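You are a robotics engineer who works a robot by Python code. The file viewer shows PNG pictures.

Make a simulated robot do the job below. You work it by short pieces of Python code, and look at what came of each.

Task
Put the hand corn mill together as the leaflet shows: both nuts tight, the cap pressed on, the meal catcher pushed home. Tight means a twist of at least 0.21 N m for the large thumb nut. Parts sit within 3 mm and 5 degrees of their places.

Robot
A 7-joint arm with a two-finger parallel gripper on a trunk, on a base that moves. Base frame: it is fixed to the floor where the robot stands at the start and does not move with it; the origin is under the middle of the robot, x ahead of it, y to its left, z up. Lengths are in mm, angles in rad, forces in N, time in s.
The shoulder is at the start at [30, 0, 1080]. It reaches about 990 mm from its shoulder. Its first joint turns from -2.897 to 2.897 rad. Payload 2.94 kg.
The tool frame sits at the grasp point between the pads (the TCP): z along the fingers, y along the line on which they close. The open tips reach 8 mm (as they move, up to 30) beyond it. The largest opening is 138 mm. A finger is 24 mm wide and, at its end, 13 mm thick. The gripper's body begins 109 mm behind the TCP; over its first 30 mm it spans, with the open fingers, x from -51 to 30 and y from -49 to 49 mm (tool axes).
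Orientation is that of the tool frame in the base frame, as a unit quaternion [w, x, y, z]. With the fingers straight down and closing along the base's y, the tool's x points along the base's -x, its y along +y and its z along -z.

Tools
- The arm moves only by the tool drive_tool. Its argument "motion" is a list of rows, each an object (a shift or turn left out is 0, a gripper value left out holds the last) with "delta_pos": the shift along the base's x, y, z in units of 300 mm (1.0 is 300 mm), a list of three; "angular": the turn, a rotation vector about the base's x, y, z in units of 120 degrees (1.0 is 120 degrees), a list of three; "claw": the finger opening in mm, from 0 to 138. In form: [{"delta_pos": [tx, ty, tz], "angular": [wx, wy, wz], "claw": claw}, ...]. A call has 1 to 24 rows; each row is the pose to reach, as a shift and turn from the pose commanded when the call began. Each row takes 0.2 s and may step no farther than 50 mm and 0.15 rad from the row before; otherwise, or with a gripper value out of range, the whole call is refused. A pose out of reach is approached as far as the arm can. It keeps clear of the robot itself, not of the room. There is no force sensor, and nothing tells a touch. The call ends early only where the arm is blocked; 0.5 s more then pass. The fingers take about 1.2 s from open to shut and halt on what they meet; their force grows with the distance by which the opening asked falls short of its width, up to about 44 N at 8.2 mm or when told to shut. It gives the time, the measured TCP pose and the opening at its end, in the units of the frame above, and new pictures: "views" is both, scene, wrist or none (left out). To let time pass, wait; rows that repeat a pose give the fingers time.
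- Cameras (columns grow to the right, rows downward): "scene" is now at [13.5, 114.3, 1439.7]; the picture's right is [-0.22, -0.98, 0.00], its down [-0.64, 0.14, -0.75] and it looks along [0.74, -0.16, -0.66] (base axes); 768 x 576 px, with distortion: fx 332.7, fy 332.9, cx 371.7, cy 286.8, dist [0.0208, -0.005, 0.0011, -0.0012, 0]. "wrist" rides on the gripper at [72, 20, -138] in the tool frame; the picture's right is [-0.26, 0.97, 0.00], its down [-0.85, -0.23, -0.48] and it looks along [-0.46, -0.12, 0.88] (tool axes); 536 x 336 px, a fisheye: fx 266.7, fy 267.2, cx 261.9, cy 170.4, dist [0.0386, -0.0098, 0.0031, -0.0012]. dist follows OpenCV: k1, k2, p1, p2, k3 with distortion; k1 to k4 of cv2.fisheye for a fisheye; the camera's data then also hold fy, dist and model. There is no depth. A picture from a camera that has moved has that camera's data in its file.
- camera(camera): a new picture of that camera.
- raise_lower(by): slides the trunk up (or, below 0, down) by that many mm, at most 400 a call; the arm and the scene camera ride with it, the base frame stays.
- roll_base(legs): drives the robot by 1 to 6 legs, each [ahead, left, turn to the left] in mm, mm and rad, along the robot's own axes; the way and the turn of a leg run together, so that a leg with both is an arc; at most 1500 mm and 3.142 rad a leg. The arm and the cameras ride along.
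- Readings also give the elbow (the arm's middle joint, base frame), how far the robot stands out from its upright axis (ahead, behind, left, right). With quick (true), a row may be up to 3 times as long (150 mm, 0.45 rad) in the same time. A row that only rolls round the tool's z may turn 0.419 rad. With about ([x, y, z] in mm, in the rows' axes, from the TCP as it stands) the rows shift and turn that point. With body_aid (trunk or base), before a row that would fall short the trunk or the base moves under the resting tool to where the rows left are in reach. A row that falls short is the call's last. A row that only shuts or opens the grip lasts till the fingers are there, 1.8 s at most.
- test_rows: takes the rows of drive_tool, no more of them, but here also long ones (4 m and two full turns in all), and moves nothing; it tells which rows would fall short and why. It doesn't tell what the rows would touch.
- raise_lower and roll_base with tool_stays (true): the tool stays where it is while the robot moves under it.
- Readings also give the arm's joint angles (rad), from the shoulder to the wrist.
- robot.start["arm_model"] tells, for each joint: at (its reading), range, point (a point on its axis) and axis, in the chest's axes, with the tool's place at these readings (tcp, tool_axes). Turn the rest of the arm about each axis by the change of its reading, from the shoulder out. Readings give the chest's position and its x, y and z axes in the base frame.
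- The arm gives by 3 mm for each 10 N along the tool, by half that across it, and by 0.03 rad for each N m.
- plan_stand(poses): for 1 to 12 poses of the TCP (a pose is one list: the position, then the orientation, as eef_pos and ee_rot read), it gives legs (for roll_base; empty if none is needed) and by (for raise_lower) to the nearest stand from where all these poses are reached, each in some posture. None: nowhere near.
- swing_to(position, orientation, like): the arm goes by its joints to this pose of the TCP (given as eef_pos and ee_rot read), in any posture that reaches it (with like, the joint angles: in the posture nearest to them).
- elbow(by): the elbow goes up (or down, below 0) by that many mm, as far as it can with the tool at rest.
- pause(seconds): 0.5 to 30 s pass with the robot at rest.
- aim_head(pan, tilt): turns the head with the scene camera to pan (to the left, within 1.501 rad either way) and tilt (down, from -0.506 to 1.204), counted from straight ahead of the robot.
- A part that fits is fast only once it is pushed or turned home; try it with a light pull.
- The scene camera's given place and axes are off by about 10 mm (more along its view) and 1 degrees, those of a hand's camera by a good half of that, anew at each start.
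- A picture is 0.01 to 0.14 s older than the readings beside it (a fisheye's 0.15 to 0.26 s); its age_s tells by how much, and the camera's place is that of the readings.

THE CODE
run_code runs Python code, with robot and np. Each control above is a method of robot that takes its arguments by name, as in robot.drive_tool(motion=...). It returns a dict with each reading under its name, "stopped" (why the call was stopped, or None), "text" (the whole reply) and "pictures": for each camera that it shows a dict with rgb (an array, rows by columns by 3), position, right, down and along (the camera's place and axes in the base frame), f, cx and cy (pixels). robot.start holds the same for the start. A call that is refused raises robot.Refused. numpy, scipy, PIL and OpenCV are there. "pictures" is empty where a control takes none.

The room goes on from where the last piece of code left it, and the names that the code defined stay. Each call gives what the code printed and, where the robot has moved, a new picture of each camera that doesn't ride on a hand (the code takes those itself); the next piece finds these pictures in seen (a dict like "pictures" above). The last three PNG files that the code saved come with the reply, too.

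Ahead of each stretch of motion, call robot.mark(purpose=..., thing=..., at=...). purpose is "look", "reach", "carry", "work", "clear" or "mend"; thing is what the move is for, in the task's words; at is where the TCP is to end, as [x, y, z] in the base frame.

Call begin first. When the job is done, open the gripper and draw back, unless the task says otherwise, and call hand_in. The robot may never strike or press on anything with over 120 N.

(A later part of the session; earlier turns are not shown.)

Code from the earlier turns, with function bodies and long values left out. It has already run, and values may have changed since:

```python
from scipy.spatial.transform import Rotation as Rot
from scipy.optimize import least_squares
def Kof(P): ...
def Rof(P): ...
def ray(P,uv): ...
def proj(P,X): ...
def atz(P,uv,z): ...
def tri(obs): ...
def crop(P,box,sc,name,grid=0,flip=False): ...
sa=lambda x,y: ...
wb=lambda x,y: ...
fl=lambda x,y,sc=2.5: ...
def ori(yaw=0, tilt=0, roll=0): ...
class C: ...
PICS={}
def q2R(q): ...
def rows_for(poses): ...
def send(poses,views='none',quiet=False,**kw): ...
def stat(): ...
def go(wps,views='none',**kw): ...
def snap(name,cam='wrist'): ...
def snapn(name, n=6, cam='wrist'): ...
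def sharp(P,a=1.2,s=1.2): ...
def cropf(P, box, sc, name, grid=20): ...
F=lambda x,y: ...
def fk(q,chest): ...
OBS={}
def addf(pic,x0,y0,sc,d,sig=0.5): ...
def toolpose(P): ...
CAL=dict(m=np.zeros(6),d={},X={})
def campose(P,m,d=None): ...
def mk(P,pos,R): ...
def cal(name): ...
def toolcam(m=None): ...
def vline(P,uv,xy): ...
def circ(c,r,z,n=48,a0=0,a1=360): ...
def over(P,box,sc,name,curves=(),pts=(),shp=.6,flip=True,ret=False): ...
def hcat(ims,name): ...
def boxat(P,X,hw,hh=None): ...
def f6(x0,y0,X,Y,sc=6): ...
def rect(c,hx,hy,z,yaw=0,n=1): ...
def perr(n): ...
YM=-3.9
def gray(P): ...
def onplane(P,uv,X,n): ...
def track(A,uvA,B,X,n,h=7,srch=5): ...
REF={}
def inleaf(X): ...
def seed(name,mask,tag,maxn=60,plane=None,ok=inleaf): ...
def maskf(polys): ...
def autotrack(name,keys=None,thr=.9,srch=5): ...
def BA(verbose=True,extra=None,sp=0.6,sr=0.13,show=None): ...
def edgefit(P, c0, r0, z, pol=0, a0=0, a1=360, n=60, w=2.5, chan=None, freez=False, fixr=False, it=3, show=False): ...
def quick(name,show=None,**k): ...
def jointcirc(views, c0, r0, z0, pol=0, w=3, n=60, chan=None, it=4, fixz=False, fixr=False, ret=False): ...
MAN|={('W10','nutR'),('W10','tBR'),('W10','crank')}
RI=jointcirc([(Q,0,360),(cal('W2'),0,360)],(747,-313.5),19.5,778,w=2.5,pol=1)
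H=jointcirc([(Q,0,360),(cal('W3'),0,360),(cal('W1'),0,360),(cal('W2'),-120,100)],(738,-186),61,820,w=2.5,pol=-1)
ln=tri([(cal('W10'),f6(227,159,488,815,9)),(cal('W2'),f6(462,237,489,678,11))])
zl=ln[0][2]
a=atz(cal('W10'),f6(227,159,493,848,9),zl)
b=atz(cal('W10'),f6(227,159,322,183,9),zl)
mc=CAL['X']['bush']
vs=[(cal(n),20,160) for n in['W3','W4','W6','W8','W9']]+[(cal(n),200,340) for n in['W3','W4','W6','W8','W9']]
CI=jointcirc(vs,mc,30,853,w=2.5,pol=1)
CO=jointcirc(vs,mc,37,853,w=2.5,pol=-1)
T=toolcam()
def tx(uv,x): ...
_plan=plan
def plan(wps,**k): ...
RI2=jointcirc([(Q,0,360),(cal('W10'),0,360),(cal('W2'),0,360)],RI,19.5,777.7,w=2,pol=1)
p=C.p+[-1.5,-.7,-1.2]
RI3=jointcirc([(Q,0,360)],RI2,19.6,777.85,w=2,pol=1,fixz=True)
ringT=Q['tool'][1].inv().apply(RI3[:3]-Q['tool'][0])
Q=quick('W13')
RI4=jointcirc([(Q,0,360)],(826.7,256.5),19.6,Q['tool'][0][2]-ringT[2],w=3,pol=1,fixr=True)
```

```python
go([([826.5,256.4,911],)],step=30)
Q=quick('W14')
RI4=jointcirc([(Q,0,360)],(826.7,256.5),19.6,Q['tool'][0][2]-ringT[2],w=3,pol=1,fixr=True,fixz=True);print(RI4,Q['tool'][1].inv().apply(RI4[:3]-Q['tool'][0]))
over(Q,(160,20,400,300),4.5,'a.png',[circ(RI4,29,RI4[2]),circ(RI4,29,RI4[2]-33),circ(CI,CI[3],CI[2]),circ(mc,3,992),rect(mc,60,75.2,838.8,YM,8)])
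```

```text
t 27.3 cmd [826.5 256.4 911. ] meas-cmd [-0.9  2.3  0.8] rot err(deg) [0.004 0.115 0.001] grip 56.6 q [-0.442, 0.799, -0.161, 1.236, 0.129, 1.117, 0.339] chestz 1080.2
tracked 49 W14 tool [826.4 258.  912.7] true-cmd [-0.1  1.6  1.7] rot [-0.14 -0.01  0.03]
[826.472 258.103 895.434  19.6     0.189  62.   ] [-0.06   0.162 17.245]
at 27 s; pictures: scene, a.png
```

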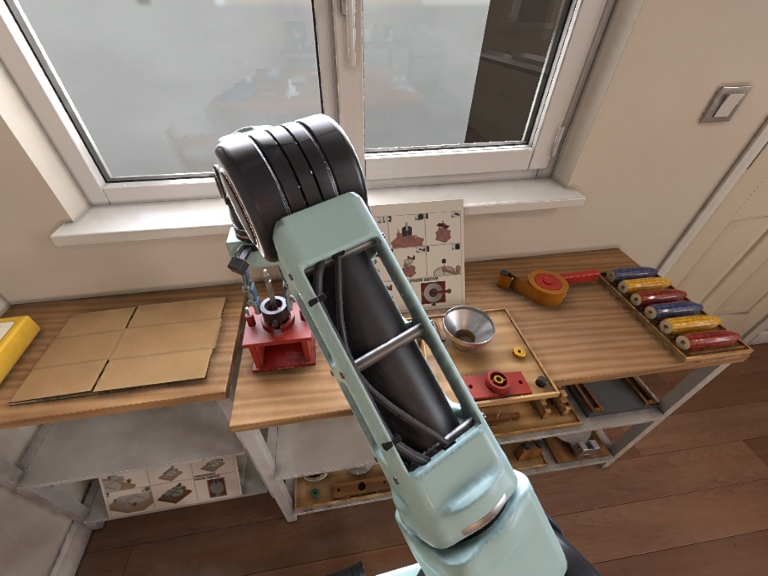

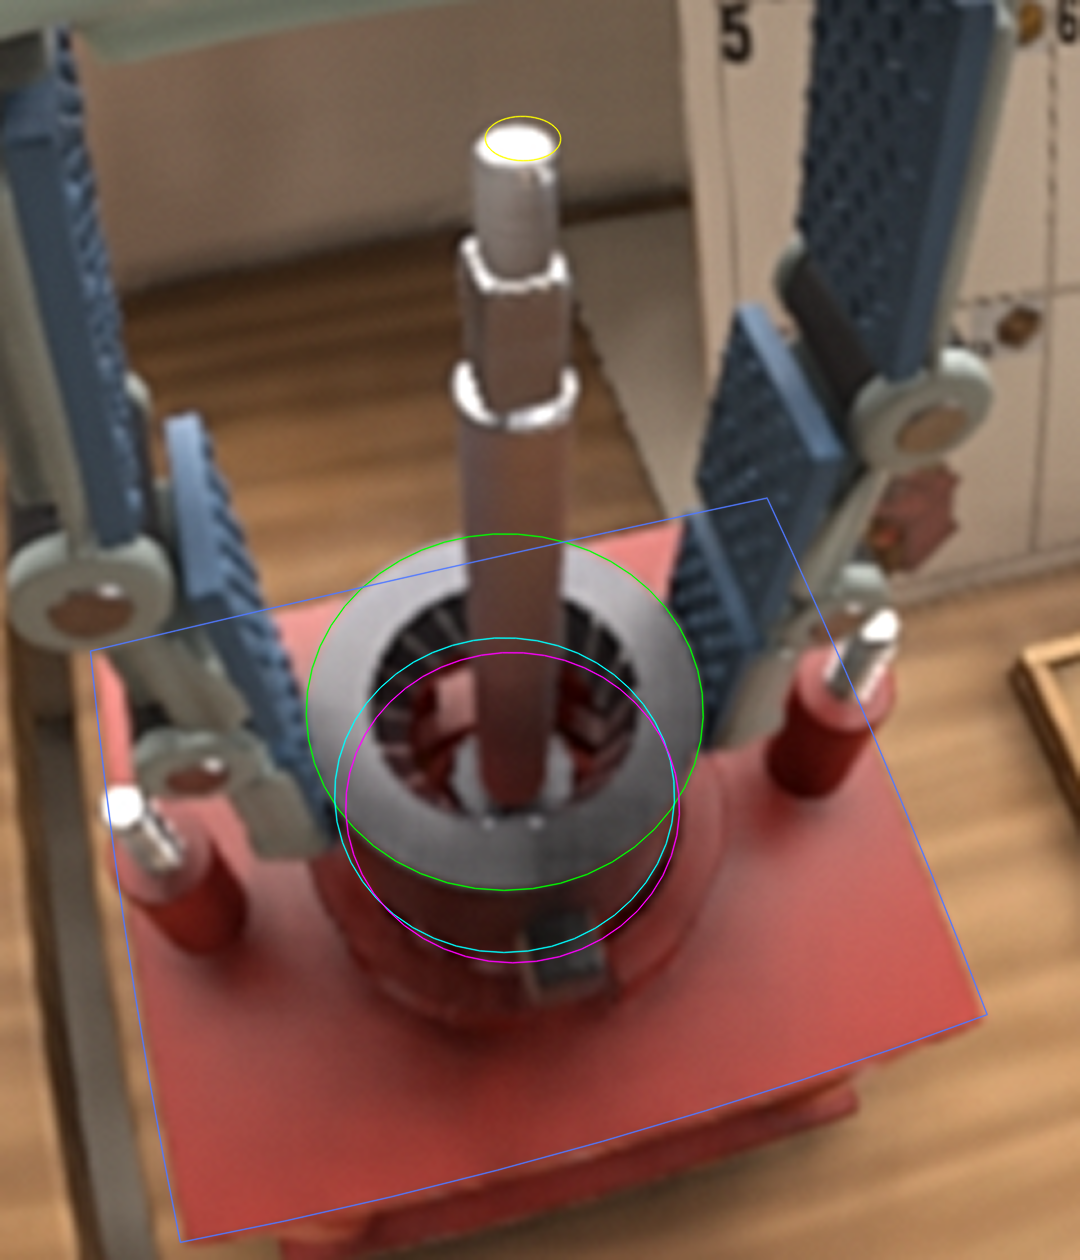

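```python
go([([826.7,255.0,907],),([826.7,255.0,896],)],step=6,blend=0)
Q=quick('W15')
RI4=jointcirc([(Q,0,360)],(826.7,256.5),19.6,Q['tool'][0][2]-ringT[2],w=3,pol=1,fixr=True,fixz=True,);print(RI4,Q['tool'][1].inv().apply(RI4[:3]-Q['tool'][0]))
over(Q,(160,0,400,300),4,'a.png',[circ(RI4,29,RI4[2]),circ(mc,3,992),rect(mc,60,75.2,838.8,YM,8)])
```

```text
t 28.4 cmd [826.7 255.  896. ] meas-cmd [-1.   2.5 -0.7] rot err(deg) [0.233 0.107 0.001] grip 56.6 q [-0.435, 0.813, -0.157, 1.255, 0.134, 1.082, 0.33] chestz 1080.2
tracked 45 W15 tool [826.1 256.  896.2] true-cmd [-0.6  1.   0.2] rot [ 0.04  0.09 -0.02]
[826.229 256.104 878.968  19.6     0.184  62.   ] [-0.12   0.142 17.245]
at 28 s; pictures: scene, a.png
```

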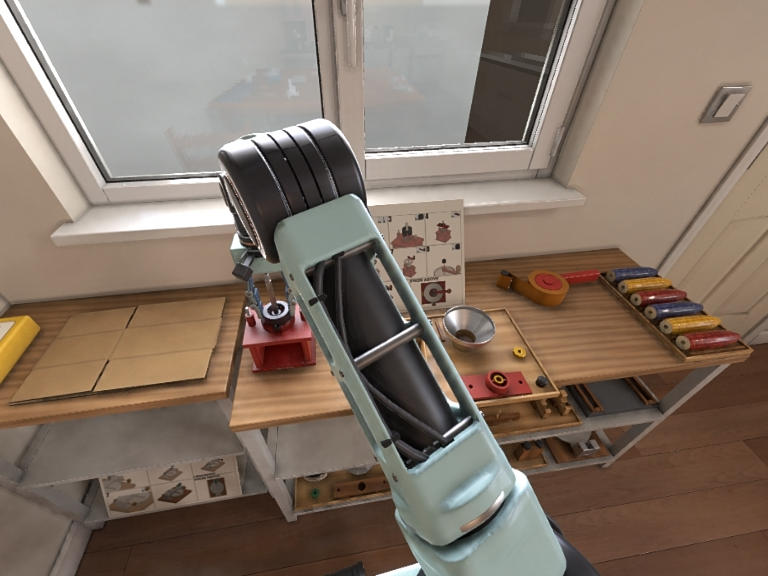

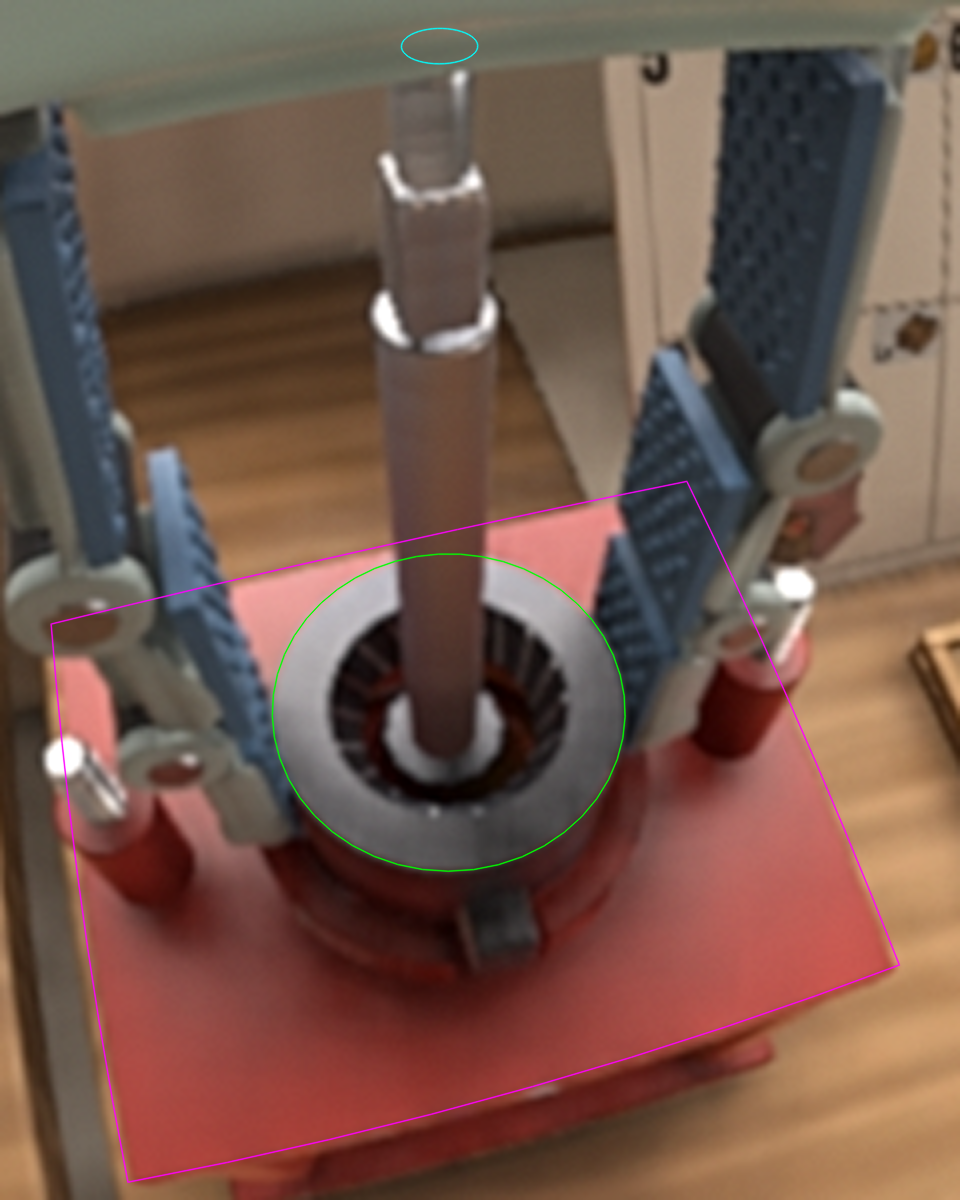

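```python
go([([826.9,255.3,883.5],)],step=6)
Q=quick('W16')
RI4=jointcirc([(Q,0,360)],(826.7,256.5),19.6,Q['tool'][0][2]-ringT[2],w=3,pol=1,fixr=True,fixz=True,);print(RI4,Q['tool'][1].inv().apply(RI4[:3]-Q['tool'][0]))
over(Q,(160,0,400,300),4,'a.png',[circ(RI4,29,RI4[2]),circ(mc,3,992),rect(mc,60,75.2,838.8,YM,8)])
```

```text
t 29.4 cmd [826.9 255.3 883.5] meas-cmd [0.1 0.2 4. ] rot err(deg) [0.118 0.111 0.001] grip 56.6 q [-0.435, 0.829, -0.155, 1.253, 0.133, 1.07, 0.332] chestz 1080.3
tracked 43 W16 tool [826.8 255.8 887.8] true-cmd [-0.1  0.5  4.3] rot [ 0.07  0.07 -0.08]
[826.946 256.015 870.539  19.6     0.224  62.   ] [-0.181  0.19  17.245]
at 29 s; pictures: scene, a.png
```

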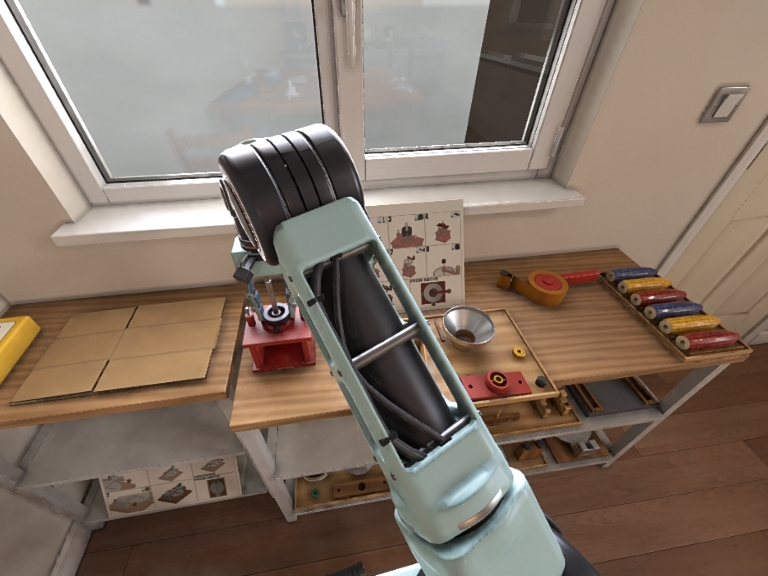

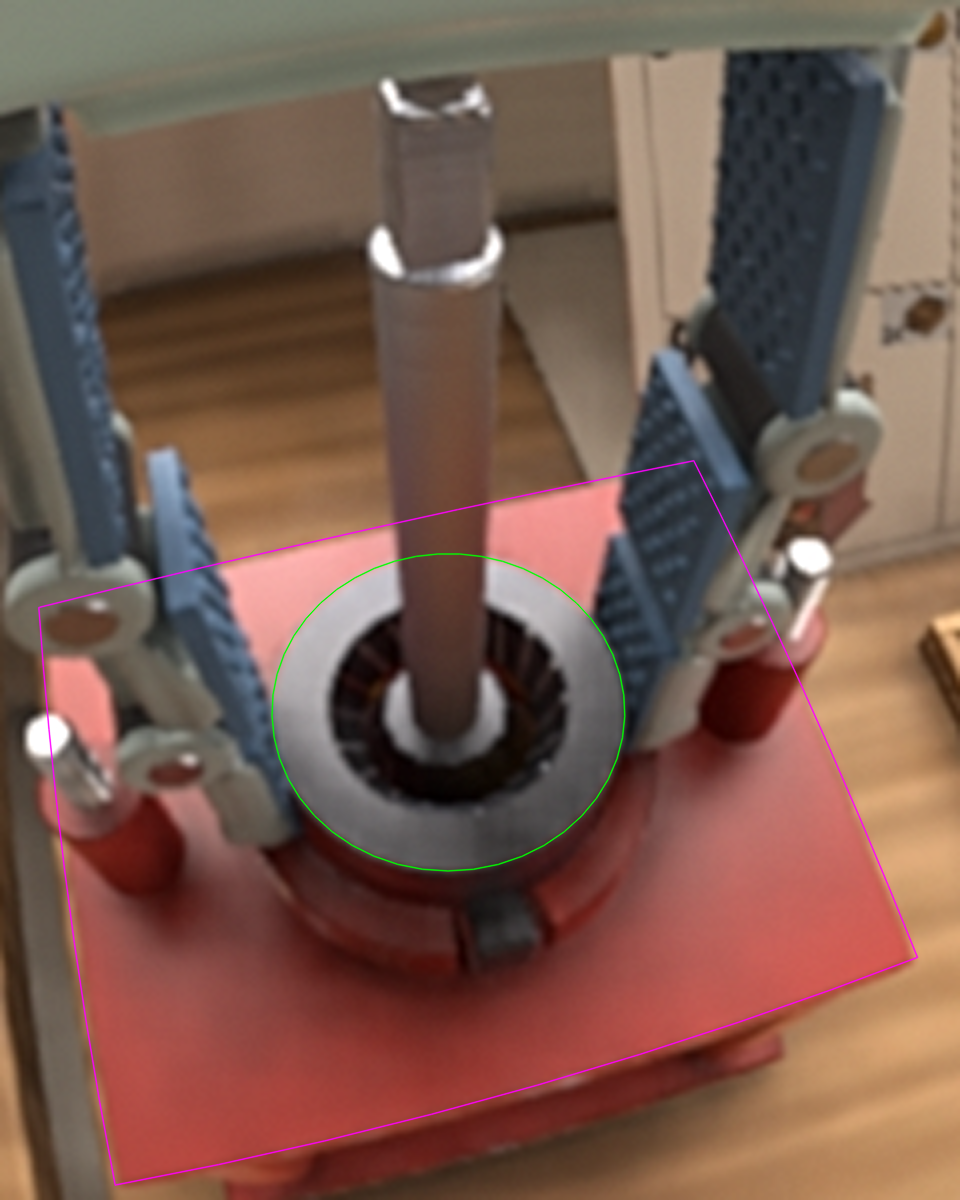

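```python
robot.mark(purpose='clear',thing='burr ring',at=[760,256,980])
send([(np.array([826.9,255.5,887.5]),C.R,68)],quiet=True)
pl=plan([([826.9,255.5,945],),([730,240,985],),([620,-60,950],),([606,-207,860],)],blend=45)
print(robot.test_rows(motion=rows_for(pl))['text'])
robot.mark(purpose='reach',thing='bridge plate',at=[606,-207,790])
send(pl)
Q=quick('W17')
over(Q,(0,0,536,336),3,'a.png',[circ(H,H[3],H[2])],[CAL['X'][k] for k in['tFR','nutR','brL','brR','brC','dFR','tBR']])
```

```text
every row is in reach
t 34.9 cmd [ 606. -207.  860.] meas-cmd [-0.7 -0.3 -0.6] rot err(deg) [0.348 0.103 0.001] grip 68.2 q [0.321, 0.497, -0.379, 2.004, 0.284, 0.695, -0.81] chestz 1079.3
tracked 12 W17 tool [ 604.8 -207.3  859.6] true-cmd [-1.2 -0.3 -0.4] rot [0.4  0.23 0.01]
at 35 s; pictures: scene, a.png
```

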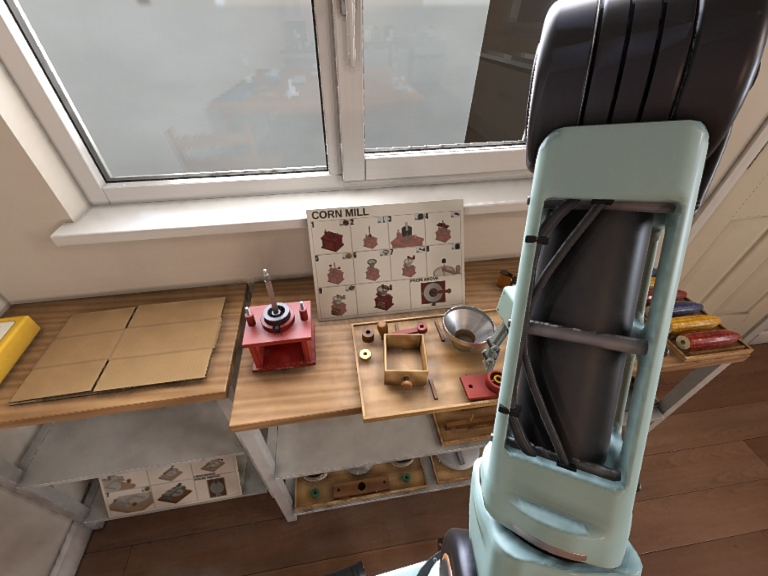

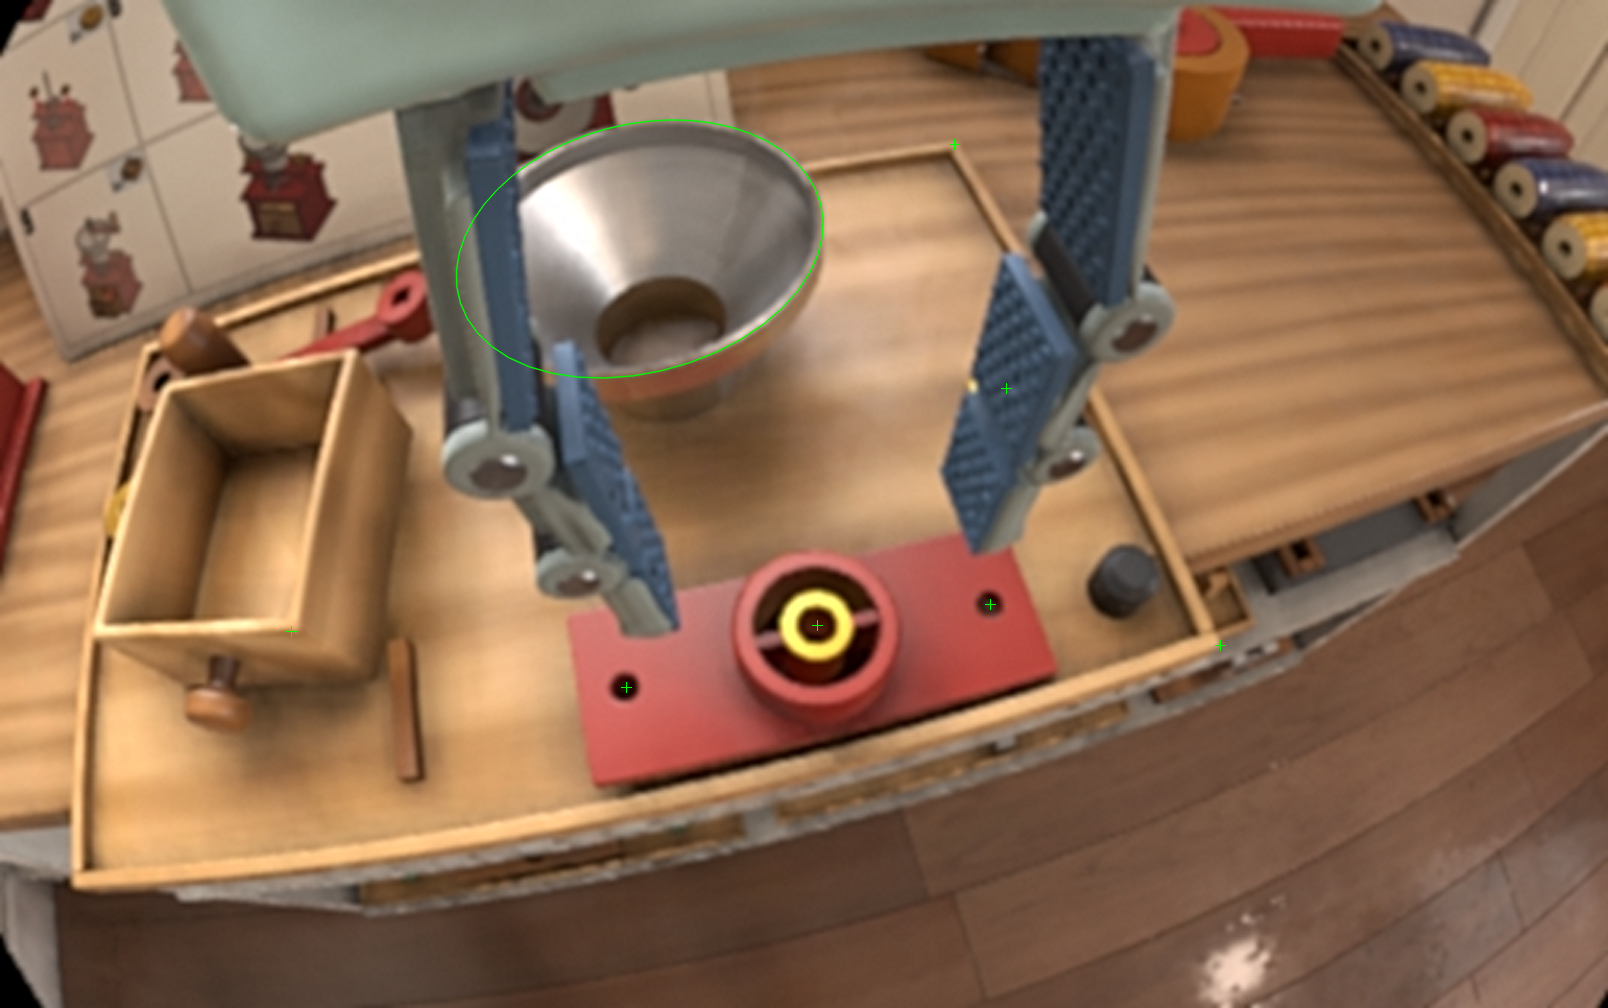

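```python
cropf(sharp(W17:=PICS['W17'],.6),(180,165,420,275),6.5,'a.png',10)
print({k:[a for a,b in OBS if b==k] for k in['brL','brR','brC','brBL','brBR']})
for n in['W6','W7','W13']: print(n,F(*proj(cal(n),CAL['X']['brC'])))
hcat([over(cal(n),boxat(cal(n),[606,-207,765],50,40),9,'',[],[CAL['X'][k] for k in['brL','brR','brC','brBL','brBR']],ret=True) for n in['W1','W3']],'b.png')
```

```text
{'brL': ['W3', 'W1', 'W4', 'W5', 'W17'], 'brR': ['W3', 'W1', 'W0', 'W4', 'W5', 'W17'], 'brC': ['W3', 'W1', 'W4', 'W5', 'W17'], 'brBL': ['W3', 'W1', 'W4', 'W5'], 'brBR': ['W3', 'W1', 'W4', 'W5', 'W6', 'W13']}
W6 (np.float64(510.0922380879114), np.float64(259.0671796780622))
W7 (np.float64(531.0019643487512), np.float64(251.37350172552487))
W13 (np.float64(518.3328223701089), np.float64(257.0317096734545))
at 35 s; pictures: a.png, b.png
```

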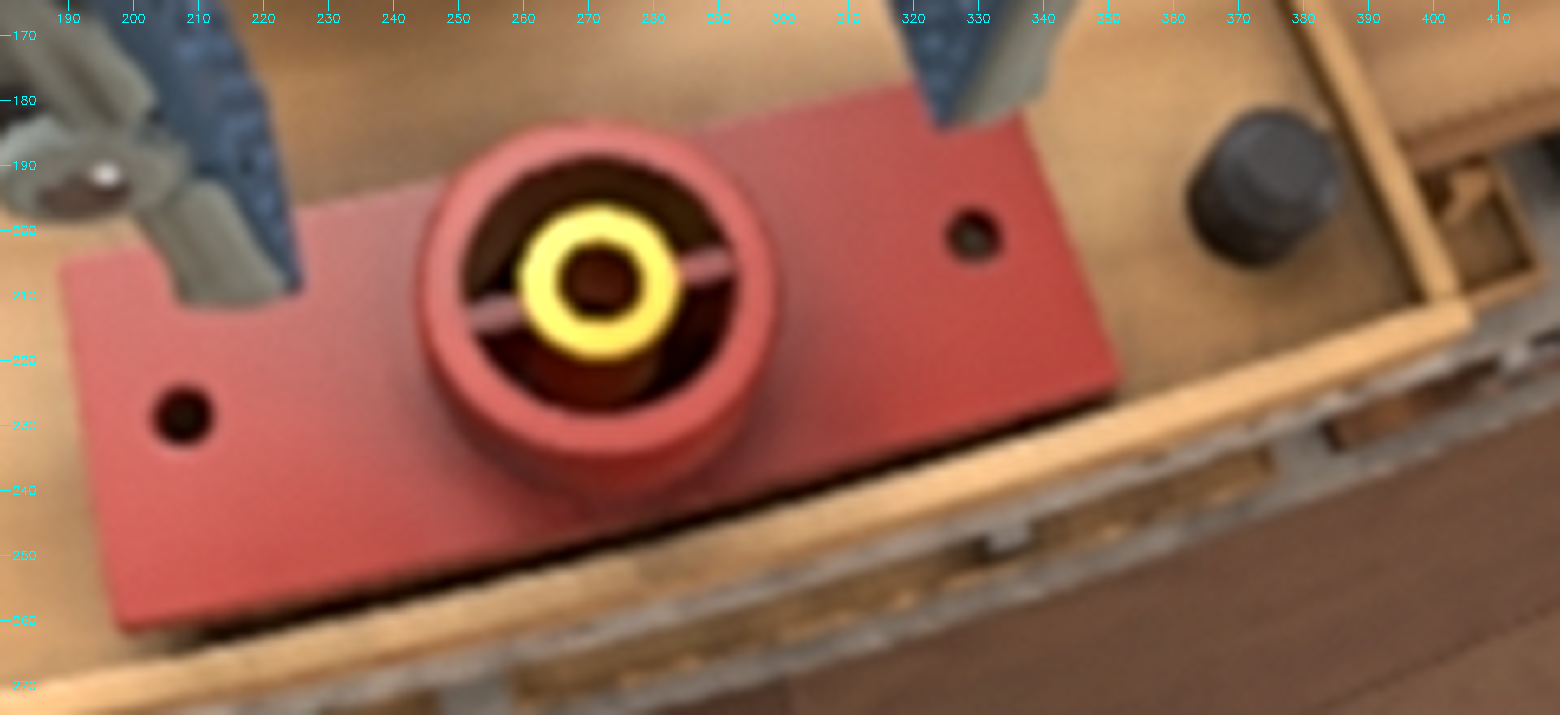

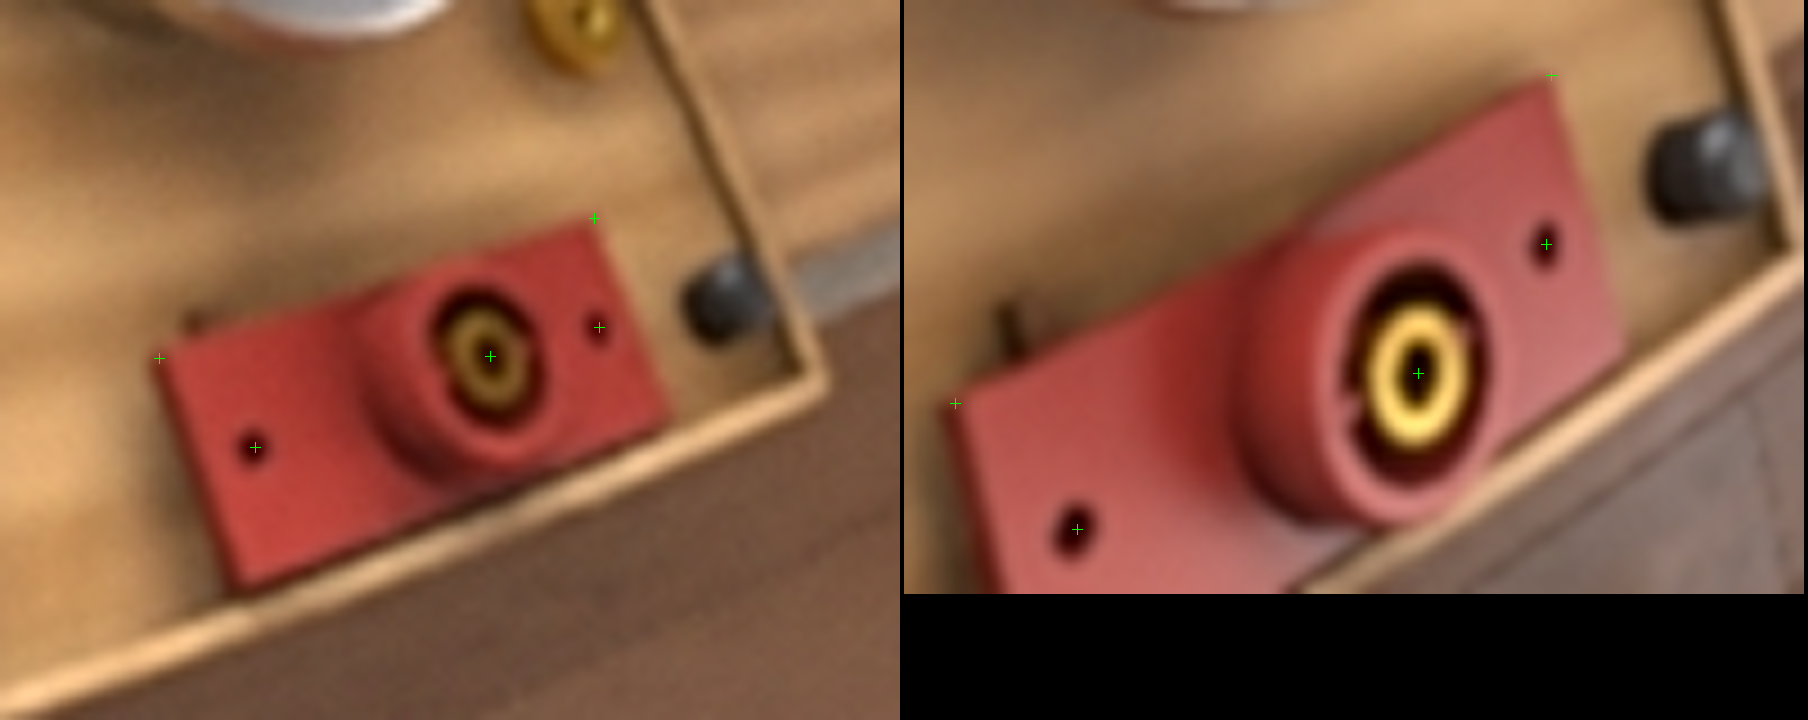

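```python
addf('W17',180,165,6.5,dict(brBL=(59,262),brFL=(120,632),brFR=(1123,380),cap=(1275,160),tFR=(1474,322)),.6)
addf('W17',0,0,3,dict(dFL=(95,632),dFR=(300,631),dBR=(358,349),dBL=(162,384),crank=(402,294),tBR=(955,143)),.7)
addf('W1',320,100,6,dict(brFL=(668,862),brFR=(952,748),cap=(998,668)),.6)
addf('W3',360,155,7,dict(brFR=(1046,1076),cap=(1131,928)),.6)
MAN|={k for k in OBS if k[1] in('brFL','brFR','cap')}|{('W17',k) for k in['brBL','tFR','dFL','dFR','dBR','dBL','crank','tBR']}
BA(show=['W17','brL','brR','brC','brBL','brBR','brFL','brFR','cap','tFR','dFL','dFR','dBR','dBL','crank','bush','studR','studL']);perr('W17')
X=CAL['X'];d=X['brL']-X['brR'];print('len',np.linalg.norm(d),'yaw',-np.degrees(np.arctan2(d[0],d[1])),'roll',np.degrees(np.arctan2(d[2],np.hypot(d[0],d[1]))),'mid',(X['brL']+X['brR'])/2)
print(jointcirc([(cal('W17'),0,360),(cal('W3'),0,360),(cal('W1'),0,360)],X['brC'],11,X['brC'][2],pol=-1,w=2))
print(jointcirc([(cal('W17'),0,360),(cal('W3'),0,360),(cal('W1'),0,360)],X['brC'],18.5,X['brC'][2],pol=1,w=2))
print(jointcirc([(cal('W17'),0,360)],X['brC'],23.5,X['brC'][2],pol=-1,w=2,fixz=True))
```

```text
W17 23 med 0.20 d [-0.4   0.28 -0.35  0.09  0.11 -0.03] []
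mount [ 3.53  0.53 -1.58  0.33 -0.32 -0.01] +- [0.44 0.34 0.58 0.05 0.1  0.06] dropped 0 tool 0.6
  studR [821.8 196.8 890.5] [0.7 0.5 0.9]
  studL [830.5 317.  889.4] [0.9 0.7 1.3]
  bush [826.2 256.6 837.9] [0.7 0.9 1.2]
  crank [785.4 -89.8 780.5] [0.6 0.5 0.9]
  dFL [665.2  37.5 797.3] [0.6 0.6 0.9]
  dFR [642.7 -54.7 796.3] [0.8 0.7 1.2]
  dBL [767.9  15.4 798.4] [0.6 0.5 1. ]
  dBR [746.  -79.3 797.6] [0.6 0.6 1. ]
  brL [ 609.1 -146.   761.7] [0.6 0.6 1. ]
  brR [ 600.  -265.4  754.1] [0.6 0.8 1.2]
  brC [ 604.4 -206.8  777.9] [0.6 0.7 1.1]
  tFR [ 557.5 -336.3  753.7] [0.7 1.7 2.2]
  brBR [ 625.7 -283.8  750.9] [1.  3.1 3. ]
  brBL [ 637.9 -132.6  760.9] [0.6 0.6 1. ]
  brFL [ 581.9 -129.3  762.1] [0.8 0.7 1.9]
  brFR [ 571.6 -277.8  753.1] [0.7 1.2 2. ]
  cap [ 592.1 -312.1  762.9] [0.8 1.5 2. ]
W17 tool [ 604.7 -207.3  859.5] true-cmd [-1.3 -0.3 -0.5] rot [0.42 0.22 0.01]
len 119.93912216463738 yaw -4.348832676235824 roll 3.6251738582392425 mid [ 604.561 -205.693  757.92 ]
[ 604.477 -206.551  778.526   10.553    0.283  182.   ]
[ 604.384 -206.221  778.331   18.011    0.492  182.   ]
[ 604.22  -206.297  777.948   23.258    0.185   62.   ]
at 35 s; pictures: none, as the robot has not moved
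```

```python
go([([605.0,-207.6,820],ori(-4.35,0.15,3.3),62),([605.0,-207.2,790.6],None,62)],step=25)
Q=quick('W18');X=CAL['X']
for k in['brL','brR','brC']: print(k,(('W18',k) in OBS),Q['tool'][1].inv().apply(X[k]-Q['tool'][0]))
over(Q,(130,110,420,290),5,'a.png',[],[X[k] for k in['brL','brR','brC','brBL','brBR','brFL','brFR','cap']])
```

```text
t 36.2 cmd [ 605.  -207.2  790.6] meas-cmd [-0.5  0.  -0.1] rot err(deg) [-0.201 -0.067  0.215] grip 62.4 q [0.435, 0.651, -0.274, 1.993, 0.394, 0.581, -0.922] chestz 1079.3
tracked 6 W18 tool [ 603.9 -207.3  791. ] true-cmd [-1.1 -0.1  0.4] rot [-0.18 -0.03  0.12]
brL True [-0.566 59.906 32.641]
brR False [ -0.296 -60.043  33.691]
brC False [-0.433 -0.143 13.102]
at 36 s; pictures: scene, a.png
```

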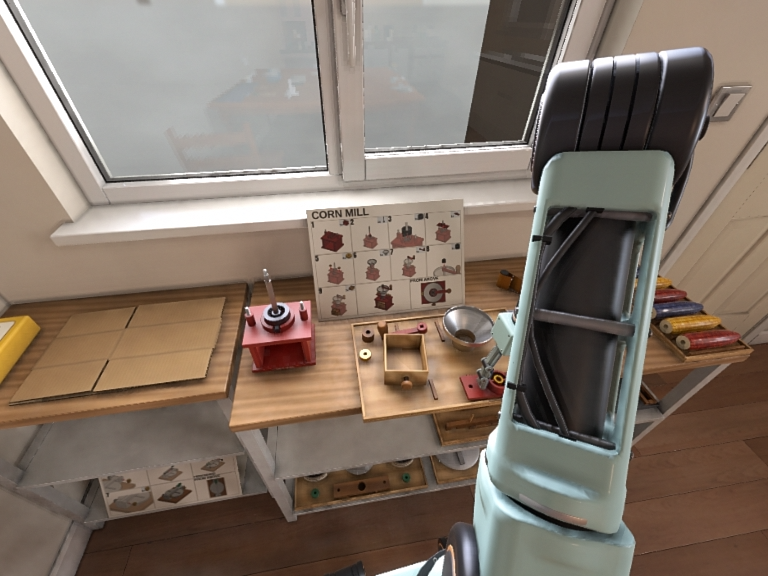

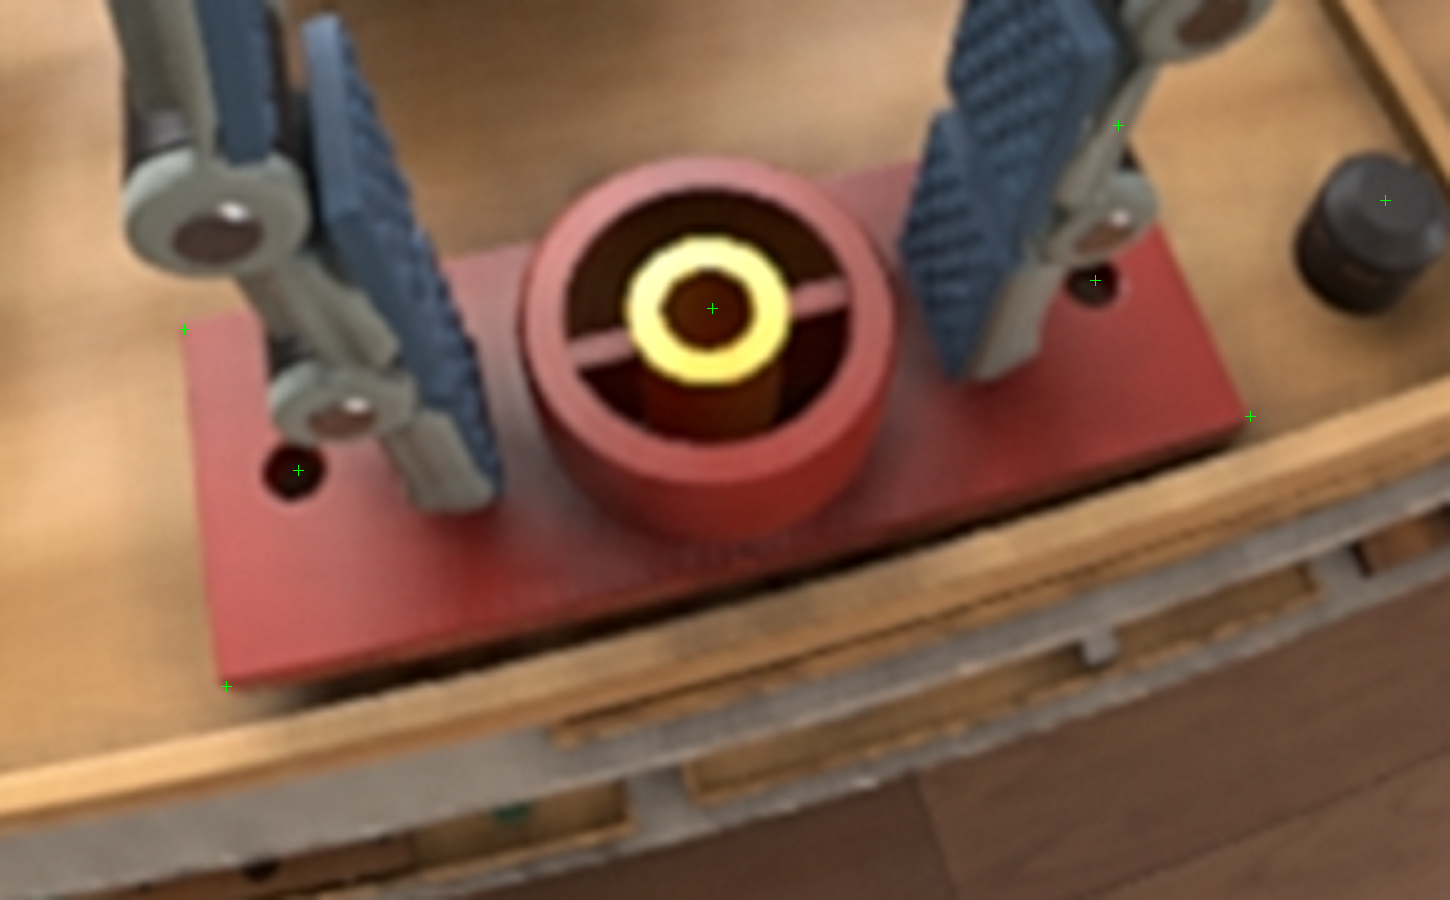

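```python
addf('W18',130,110,5,dict(brL=(294,473),brC=(708,310),brBL=(182,333),brFL=(223,682),brFR=(1247,416)),.5);MAN|={('W18',k) for k in['brL','brC','brBL','brFL','brFR']}
BA(False)
for k in['brL','brR','brC','brBL','brBR','brFL','brFR']: REF.pop(k,None)
send([(C.p,C.R,30)])
assert 40<C.last['gripper_width']<50
robot.mark(purpose='carry',thing='bridge plate',at=[826,257,912])
go([([607,-209,880],),([740,90,1050],ori(YM)),([826.2,256.4,1052],)],blend=60)
Q=quick('W19');mc=CAL['X']['bush']
over(Q,(130,110,420,320),5,'a.png',[circ(mc,3,992),rect(mc,60,75.2,838,YM,8)],[CAL['X'][k] for k in['studL','studR']])
```

```text
t 36.9 cmd [ 605.  -207.2  790.6] meas-cmd [-0.7  1.   1.1] rot err(deg) [ 0.028 -0.073  0.102] grip 48.9 q [0.436, 0.651, -0.272, 1.993, 0.394, 0.583, -0.922] chestz 1079.3
t 41.4 cmd [ 826.2  256.4 1052. ] meas-cmd [ 2.  -0.3 -0.4] rot err(deg) [ 0.107 -0.233 -0.228] grip 48.9 q [-0.443, 0.702, -0.199, 1.004, 0.129, 1.443, 0.347] chestz 1079.6
tracked 64 W19 tool [ 827.3  256.3 1050.3] true-cmd [ 1.1 -0.1 -1.7] rot [ 0.15 -0.16 -0.2 ]
at 41 s; pictures: scene, a.png
```

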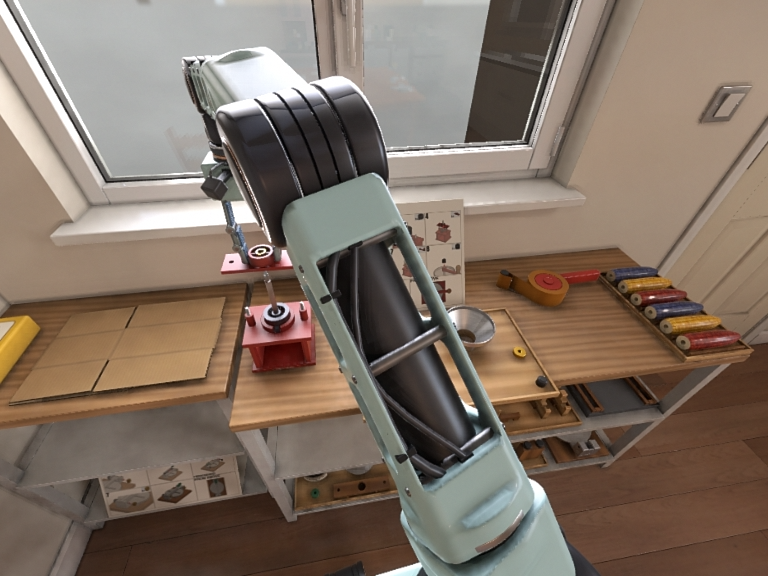

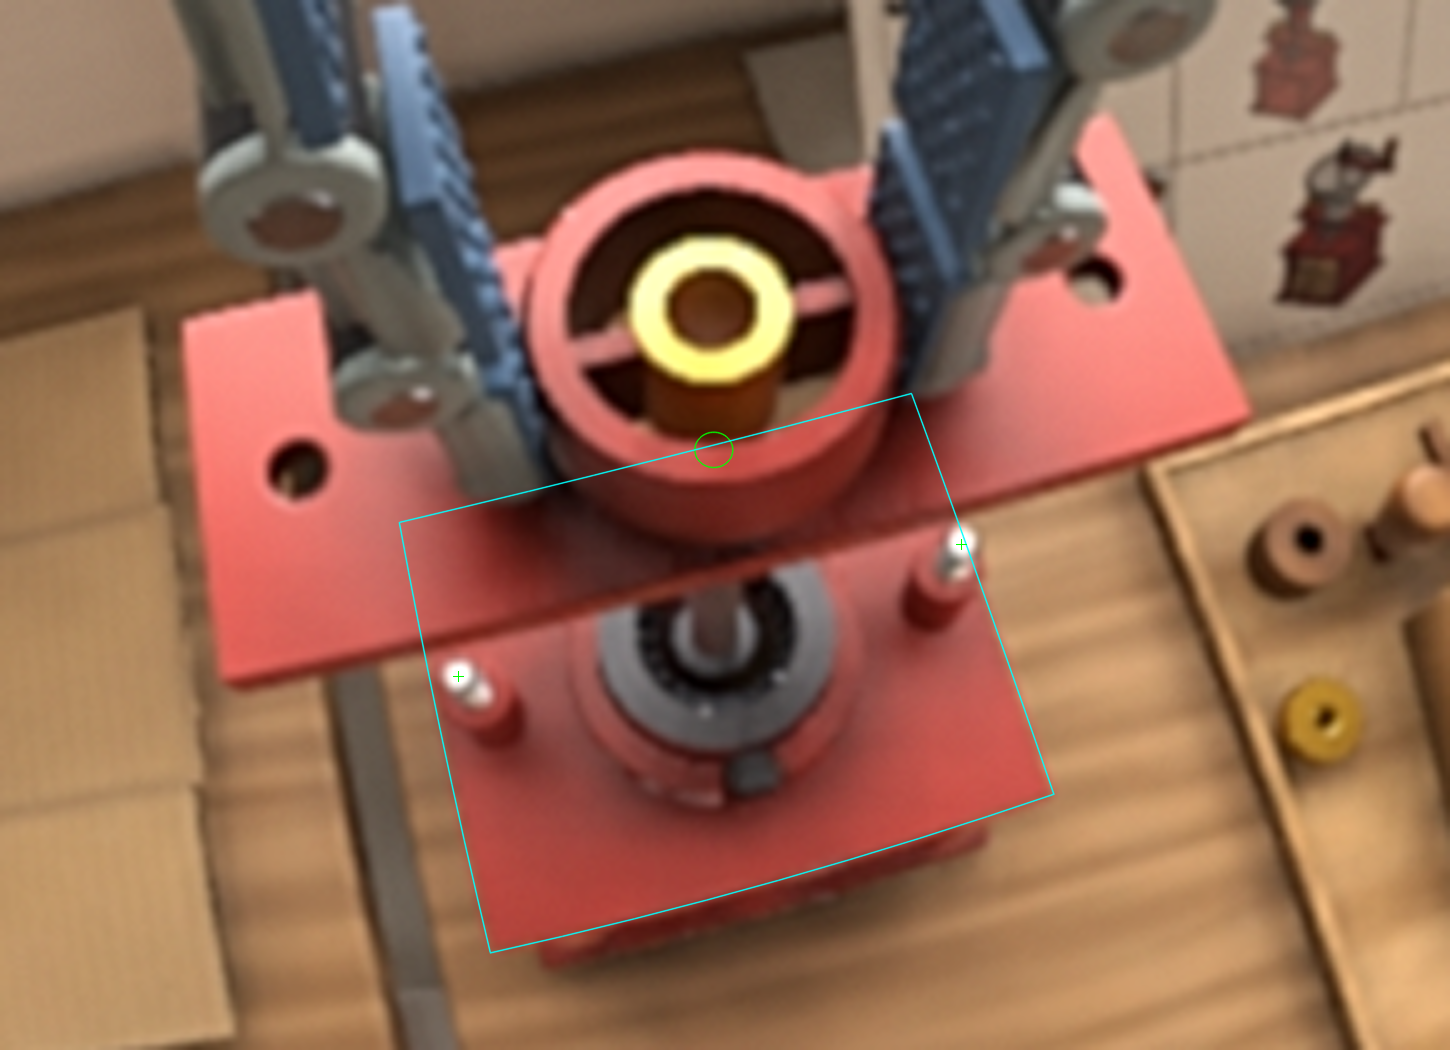

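```python
def pnp(P,model,uvs,p0,R0,sp=3,sr=3):
    def f(x):
        Xw=(Rot.from_rotvec(np.radians(x[3:]))*R0).apply(np.array(model))+p0+x[:3];return np.r_[((proj(P,Xw)-np.array(uvs))/.4).ravel(),x[:3]/sp,x[3:]/sr]
    s=least_squares(f,np.zeros(6),loss='soft_l1');x=s.x
    return p0+x[:3],Rot.from_rotvec(np.radians(x[3:]))*R0,np.round(s.fun[:-6]*.4,1)
X=CAL['X'];Rb=Rot.from_euler('z',-4.35,degrees=True)*Rot.from_euler('x',3.6,degrees=True);pb=(X['brL']+X['brR'])/2
for k in['brL','brR','brC','brBL','brBR','brFL','brFR']: print(k,Rb.inv().apply(X[k]-pb))
mod=[[0,60,0],[0,-60,0],[0,0,20],[28,75,0],[28,-75,0],[-28,75,0],[-28,-75,0]]
uvs=[f6(130,110,*u,5) for u in[(298,469),(1095,280),(712,309),(182,322),(1109,111),(226,682),(1252,412)]]
tp,tR=Q['tool']
p,R,e=pnp(Q,mod,uvs,tp+[0,0,-33],Rot.from_euler('z',YM,degrees=True),sp=1.5,sr=1);print(p,R.as_euler('zyx',degrees=True),e)
brT=(tR.inv().apply(p-tp),tR.inv()*R);print(brT[0])
vs=[(cal(n),0,360) for n in['W6','W7','W8','W9','W13','W14','W15','W16','W19']]
SL=jointcirc(vs,X['studL'],3.4,890,pol=-1,w=1.5,n=24,chan=[0,.5,.5]);SR=jointcirc(vs,X['studR'],3.4,890,pol=-1,w=1.5,n=24,chan=[0,.5,.5]);print(SL,SR,(SL+SR)/2,np.linalg.norm((SL-SR)[:2]),-np.degrees(np.arctan2(*(SL-SR)[:2])))
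print('shaft top',atz(cal('W14'),f6(160,20,518,143,4.5),991.3),'shoulder',[atz(cal(n),u,961.8) for n,u in[('W14',f6(160,20,515,390,4.5)),('W15',f6(160,0,434,316,4)),('W16',f6(160,0,436,250,4))]], 'cone top',atz(cal('W19'),f6(130,110,714,633,5),865))
```

```text
brL [-0.037 59.982  0.029]
brR [  0.037 -59.982  -0.029]
brC [-0.017  0.072 20.079]
brBL [27.571 75.361 -1.967]
brBR [ 27.042 -76.578  -2.206]
brFL [-27.853  74.367  -0.336]
brFR [-27.212 -74.44    0.158]
[ 828.15   256.264 1016.725] [-4.049 -0.534  0.469] [-0.2 -0.2  0.2  0.6  0.   0.2 -0.3  0.2  0.1  0.   0.4 -0.3 -0.1 -0.7]
[-0.811 -0.108 33.529]
[830.479 316.803 890.832   3.098   0.195 218.   ] [822.14  196.807 891.429   3.239   0.203 211.   ] [826.31  256.805 891.131   3.168   0.199 214.5  ] 120.28545470811413 -3.9757015540509486
shaft top [827.301 256.867 991.3  ] shoulder [array([826.538, 257.132, 961.8  ]), array([827.497, 257.042, 961.8  ]), array([827.977, 256.592, 961.8  ])] cone top [827.409 256.426 865.   ]
at 41 s; pictures: none, as the robot has not moved
```

```python
go([([825.1,257.0,1040],ori(YM,0,-.3)),([825.1,257.0,1005.5],)],step=14,blend=5)
Q=quick('W20');tp,tR=Q['tool'];print('bridge',tp+tR.apply(brT[0]),(tR*brT[1]).as_euler('zyx',degrees=True))
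over(Q,(130,110,420,320),5,'a.png',[circ((827,256.8),3,991.3),rect(mc,60,75.2,838,YM,8)],[SL[:3],SR[:3]]+[tp+tR.apply(brT[0]+brT[1].apply(m_)) for m_ in mod])
```

```text
t 42.8 cmd [ 825.1  257.  1005.5] meas-cmd [ 0.9 -0.1  0.8] rot err(deg) [-0.159 -0.005 -0.228] grip 48.9 q [-0.454, 0.719, -0.194, 1.105, 0.126, 1.33, 0.349] chestz 1079.6
tracked 67 W20 tool [ 825.7  256.6 1006.1] true-cmd [ 0.6 -0.4  0.6] rot [-0.1  -0.05 -0.21]
bridge [826.475 256.204 972.579] [-4.057 -0.404 -0.081]
at 43 s; pictures: scene, a.png
```

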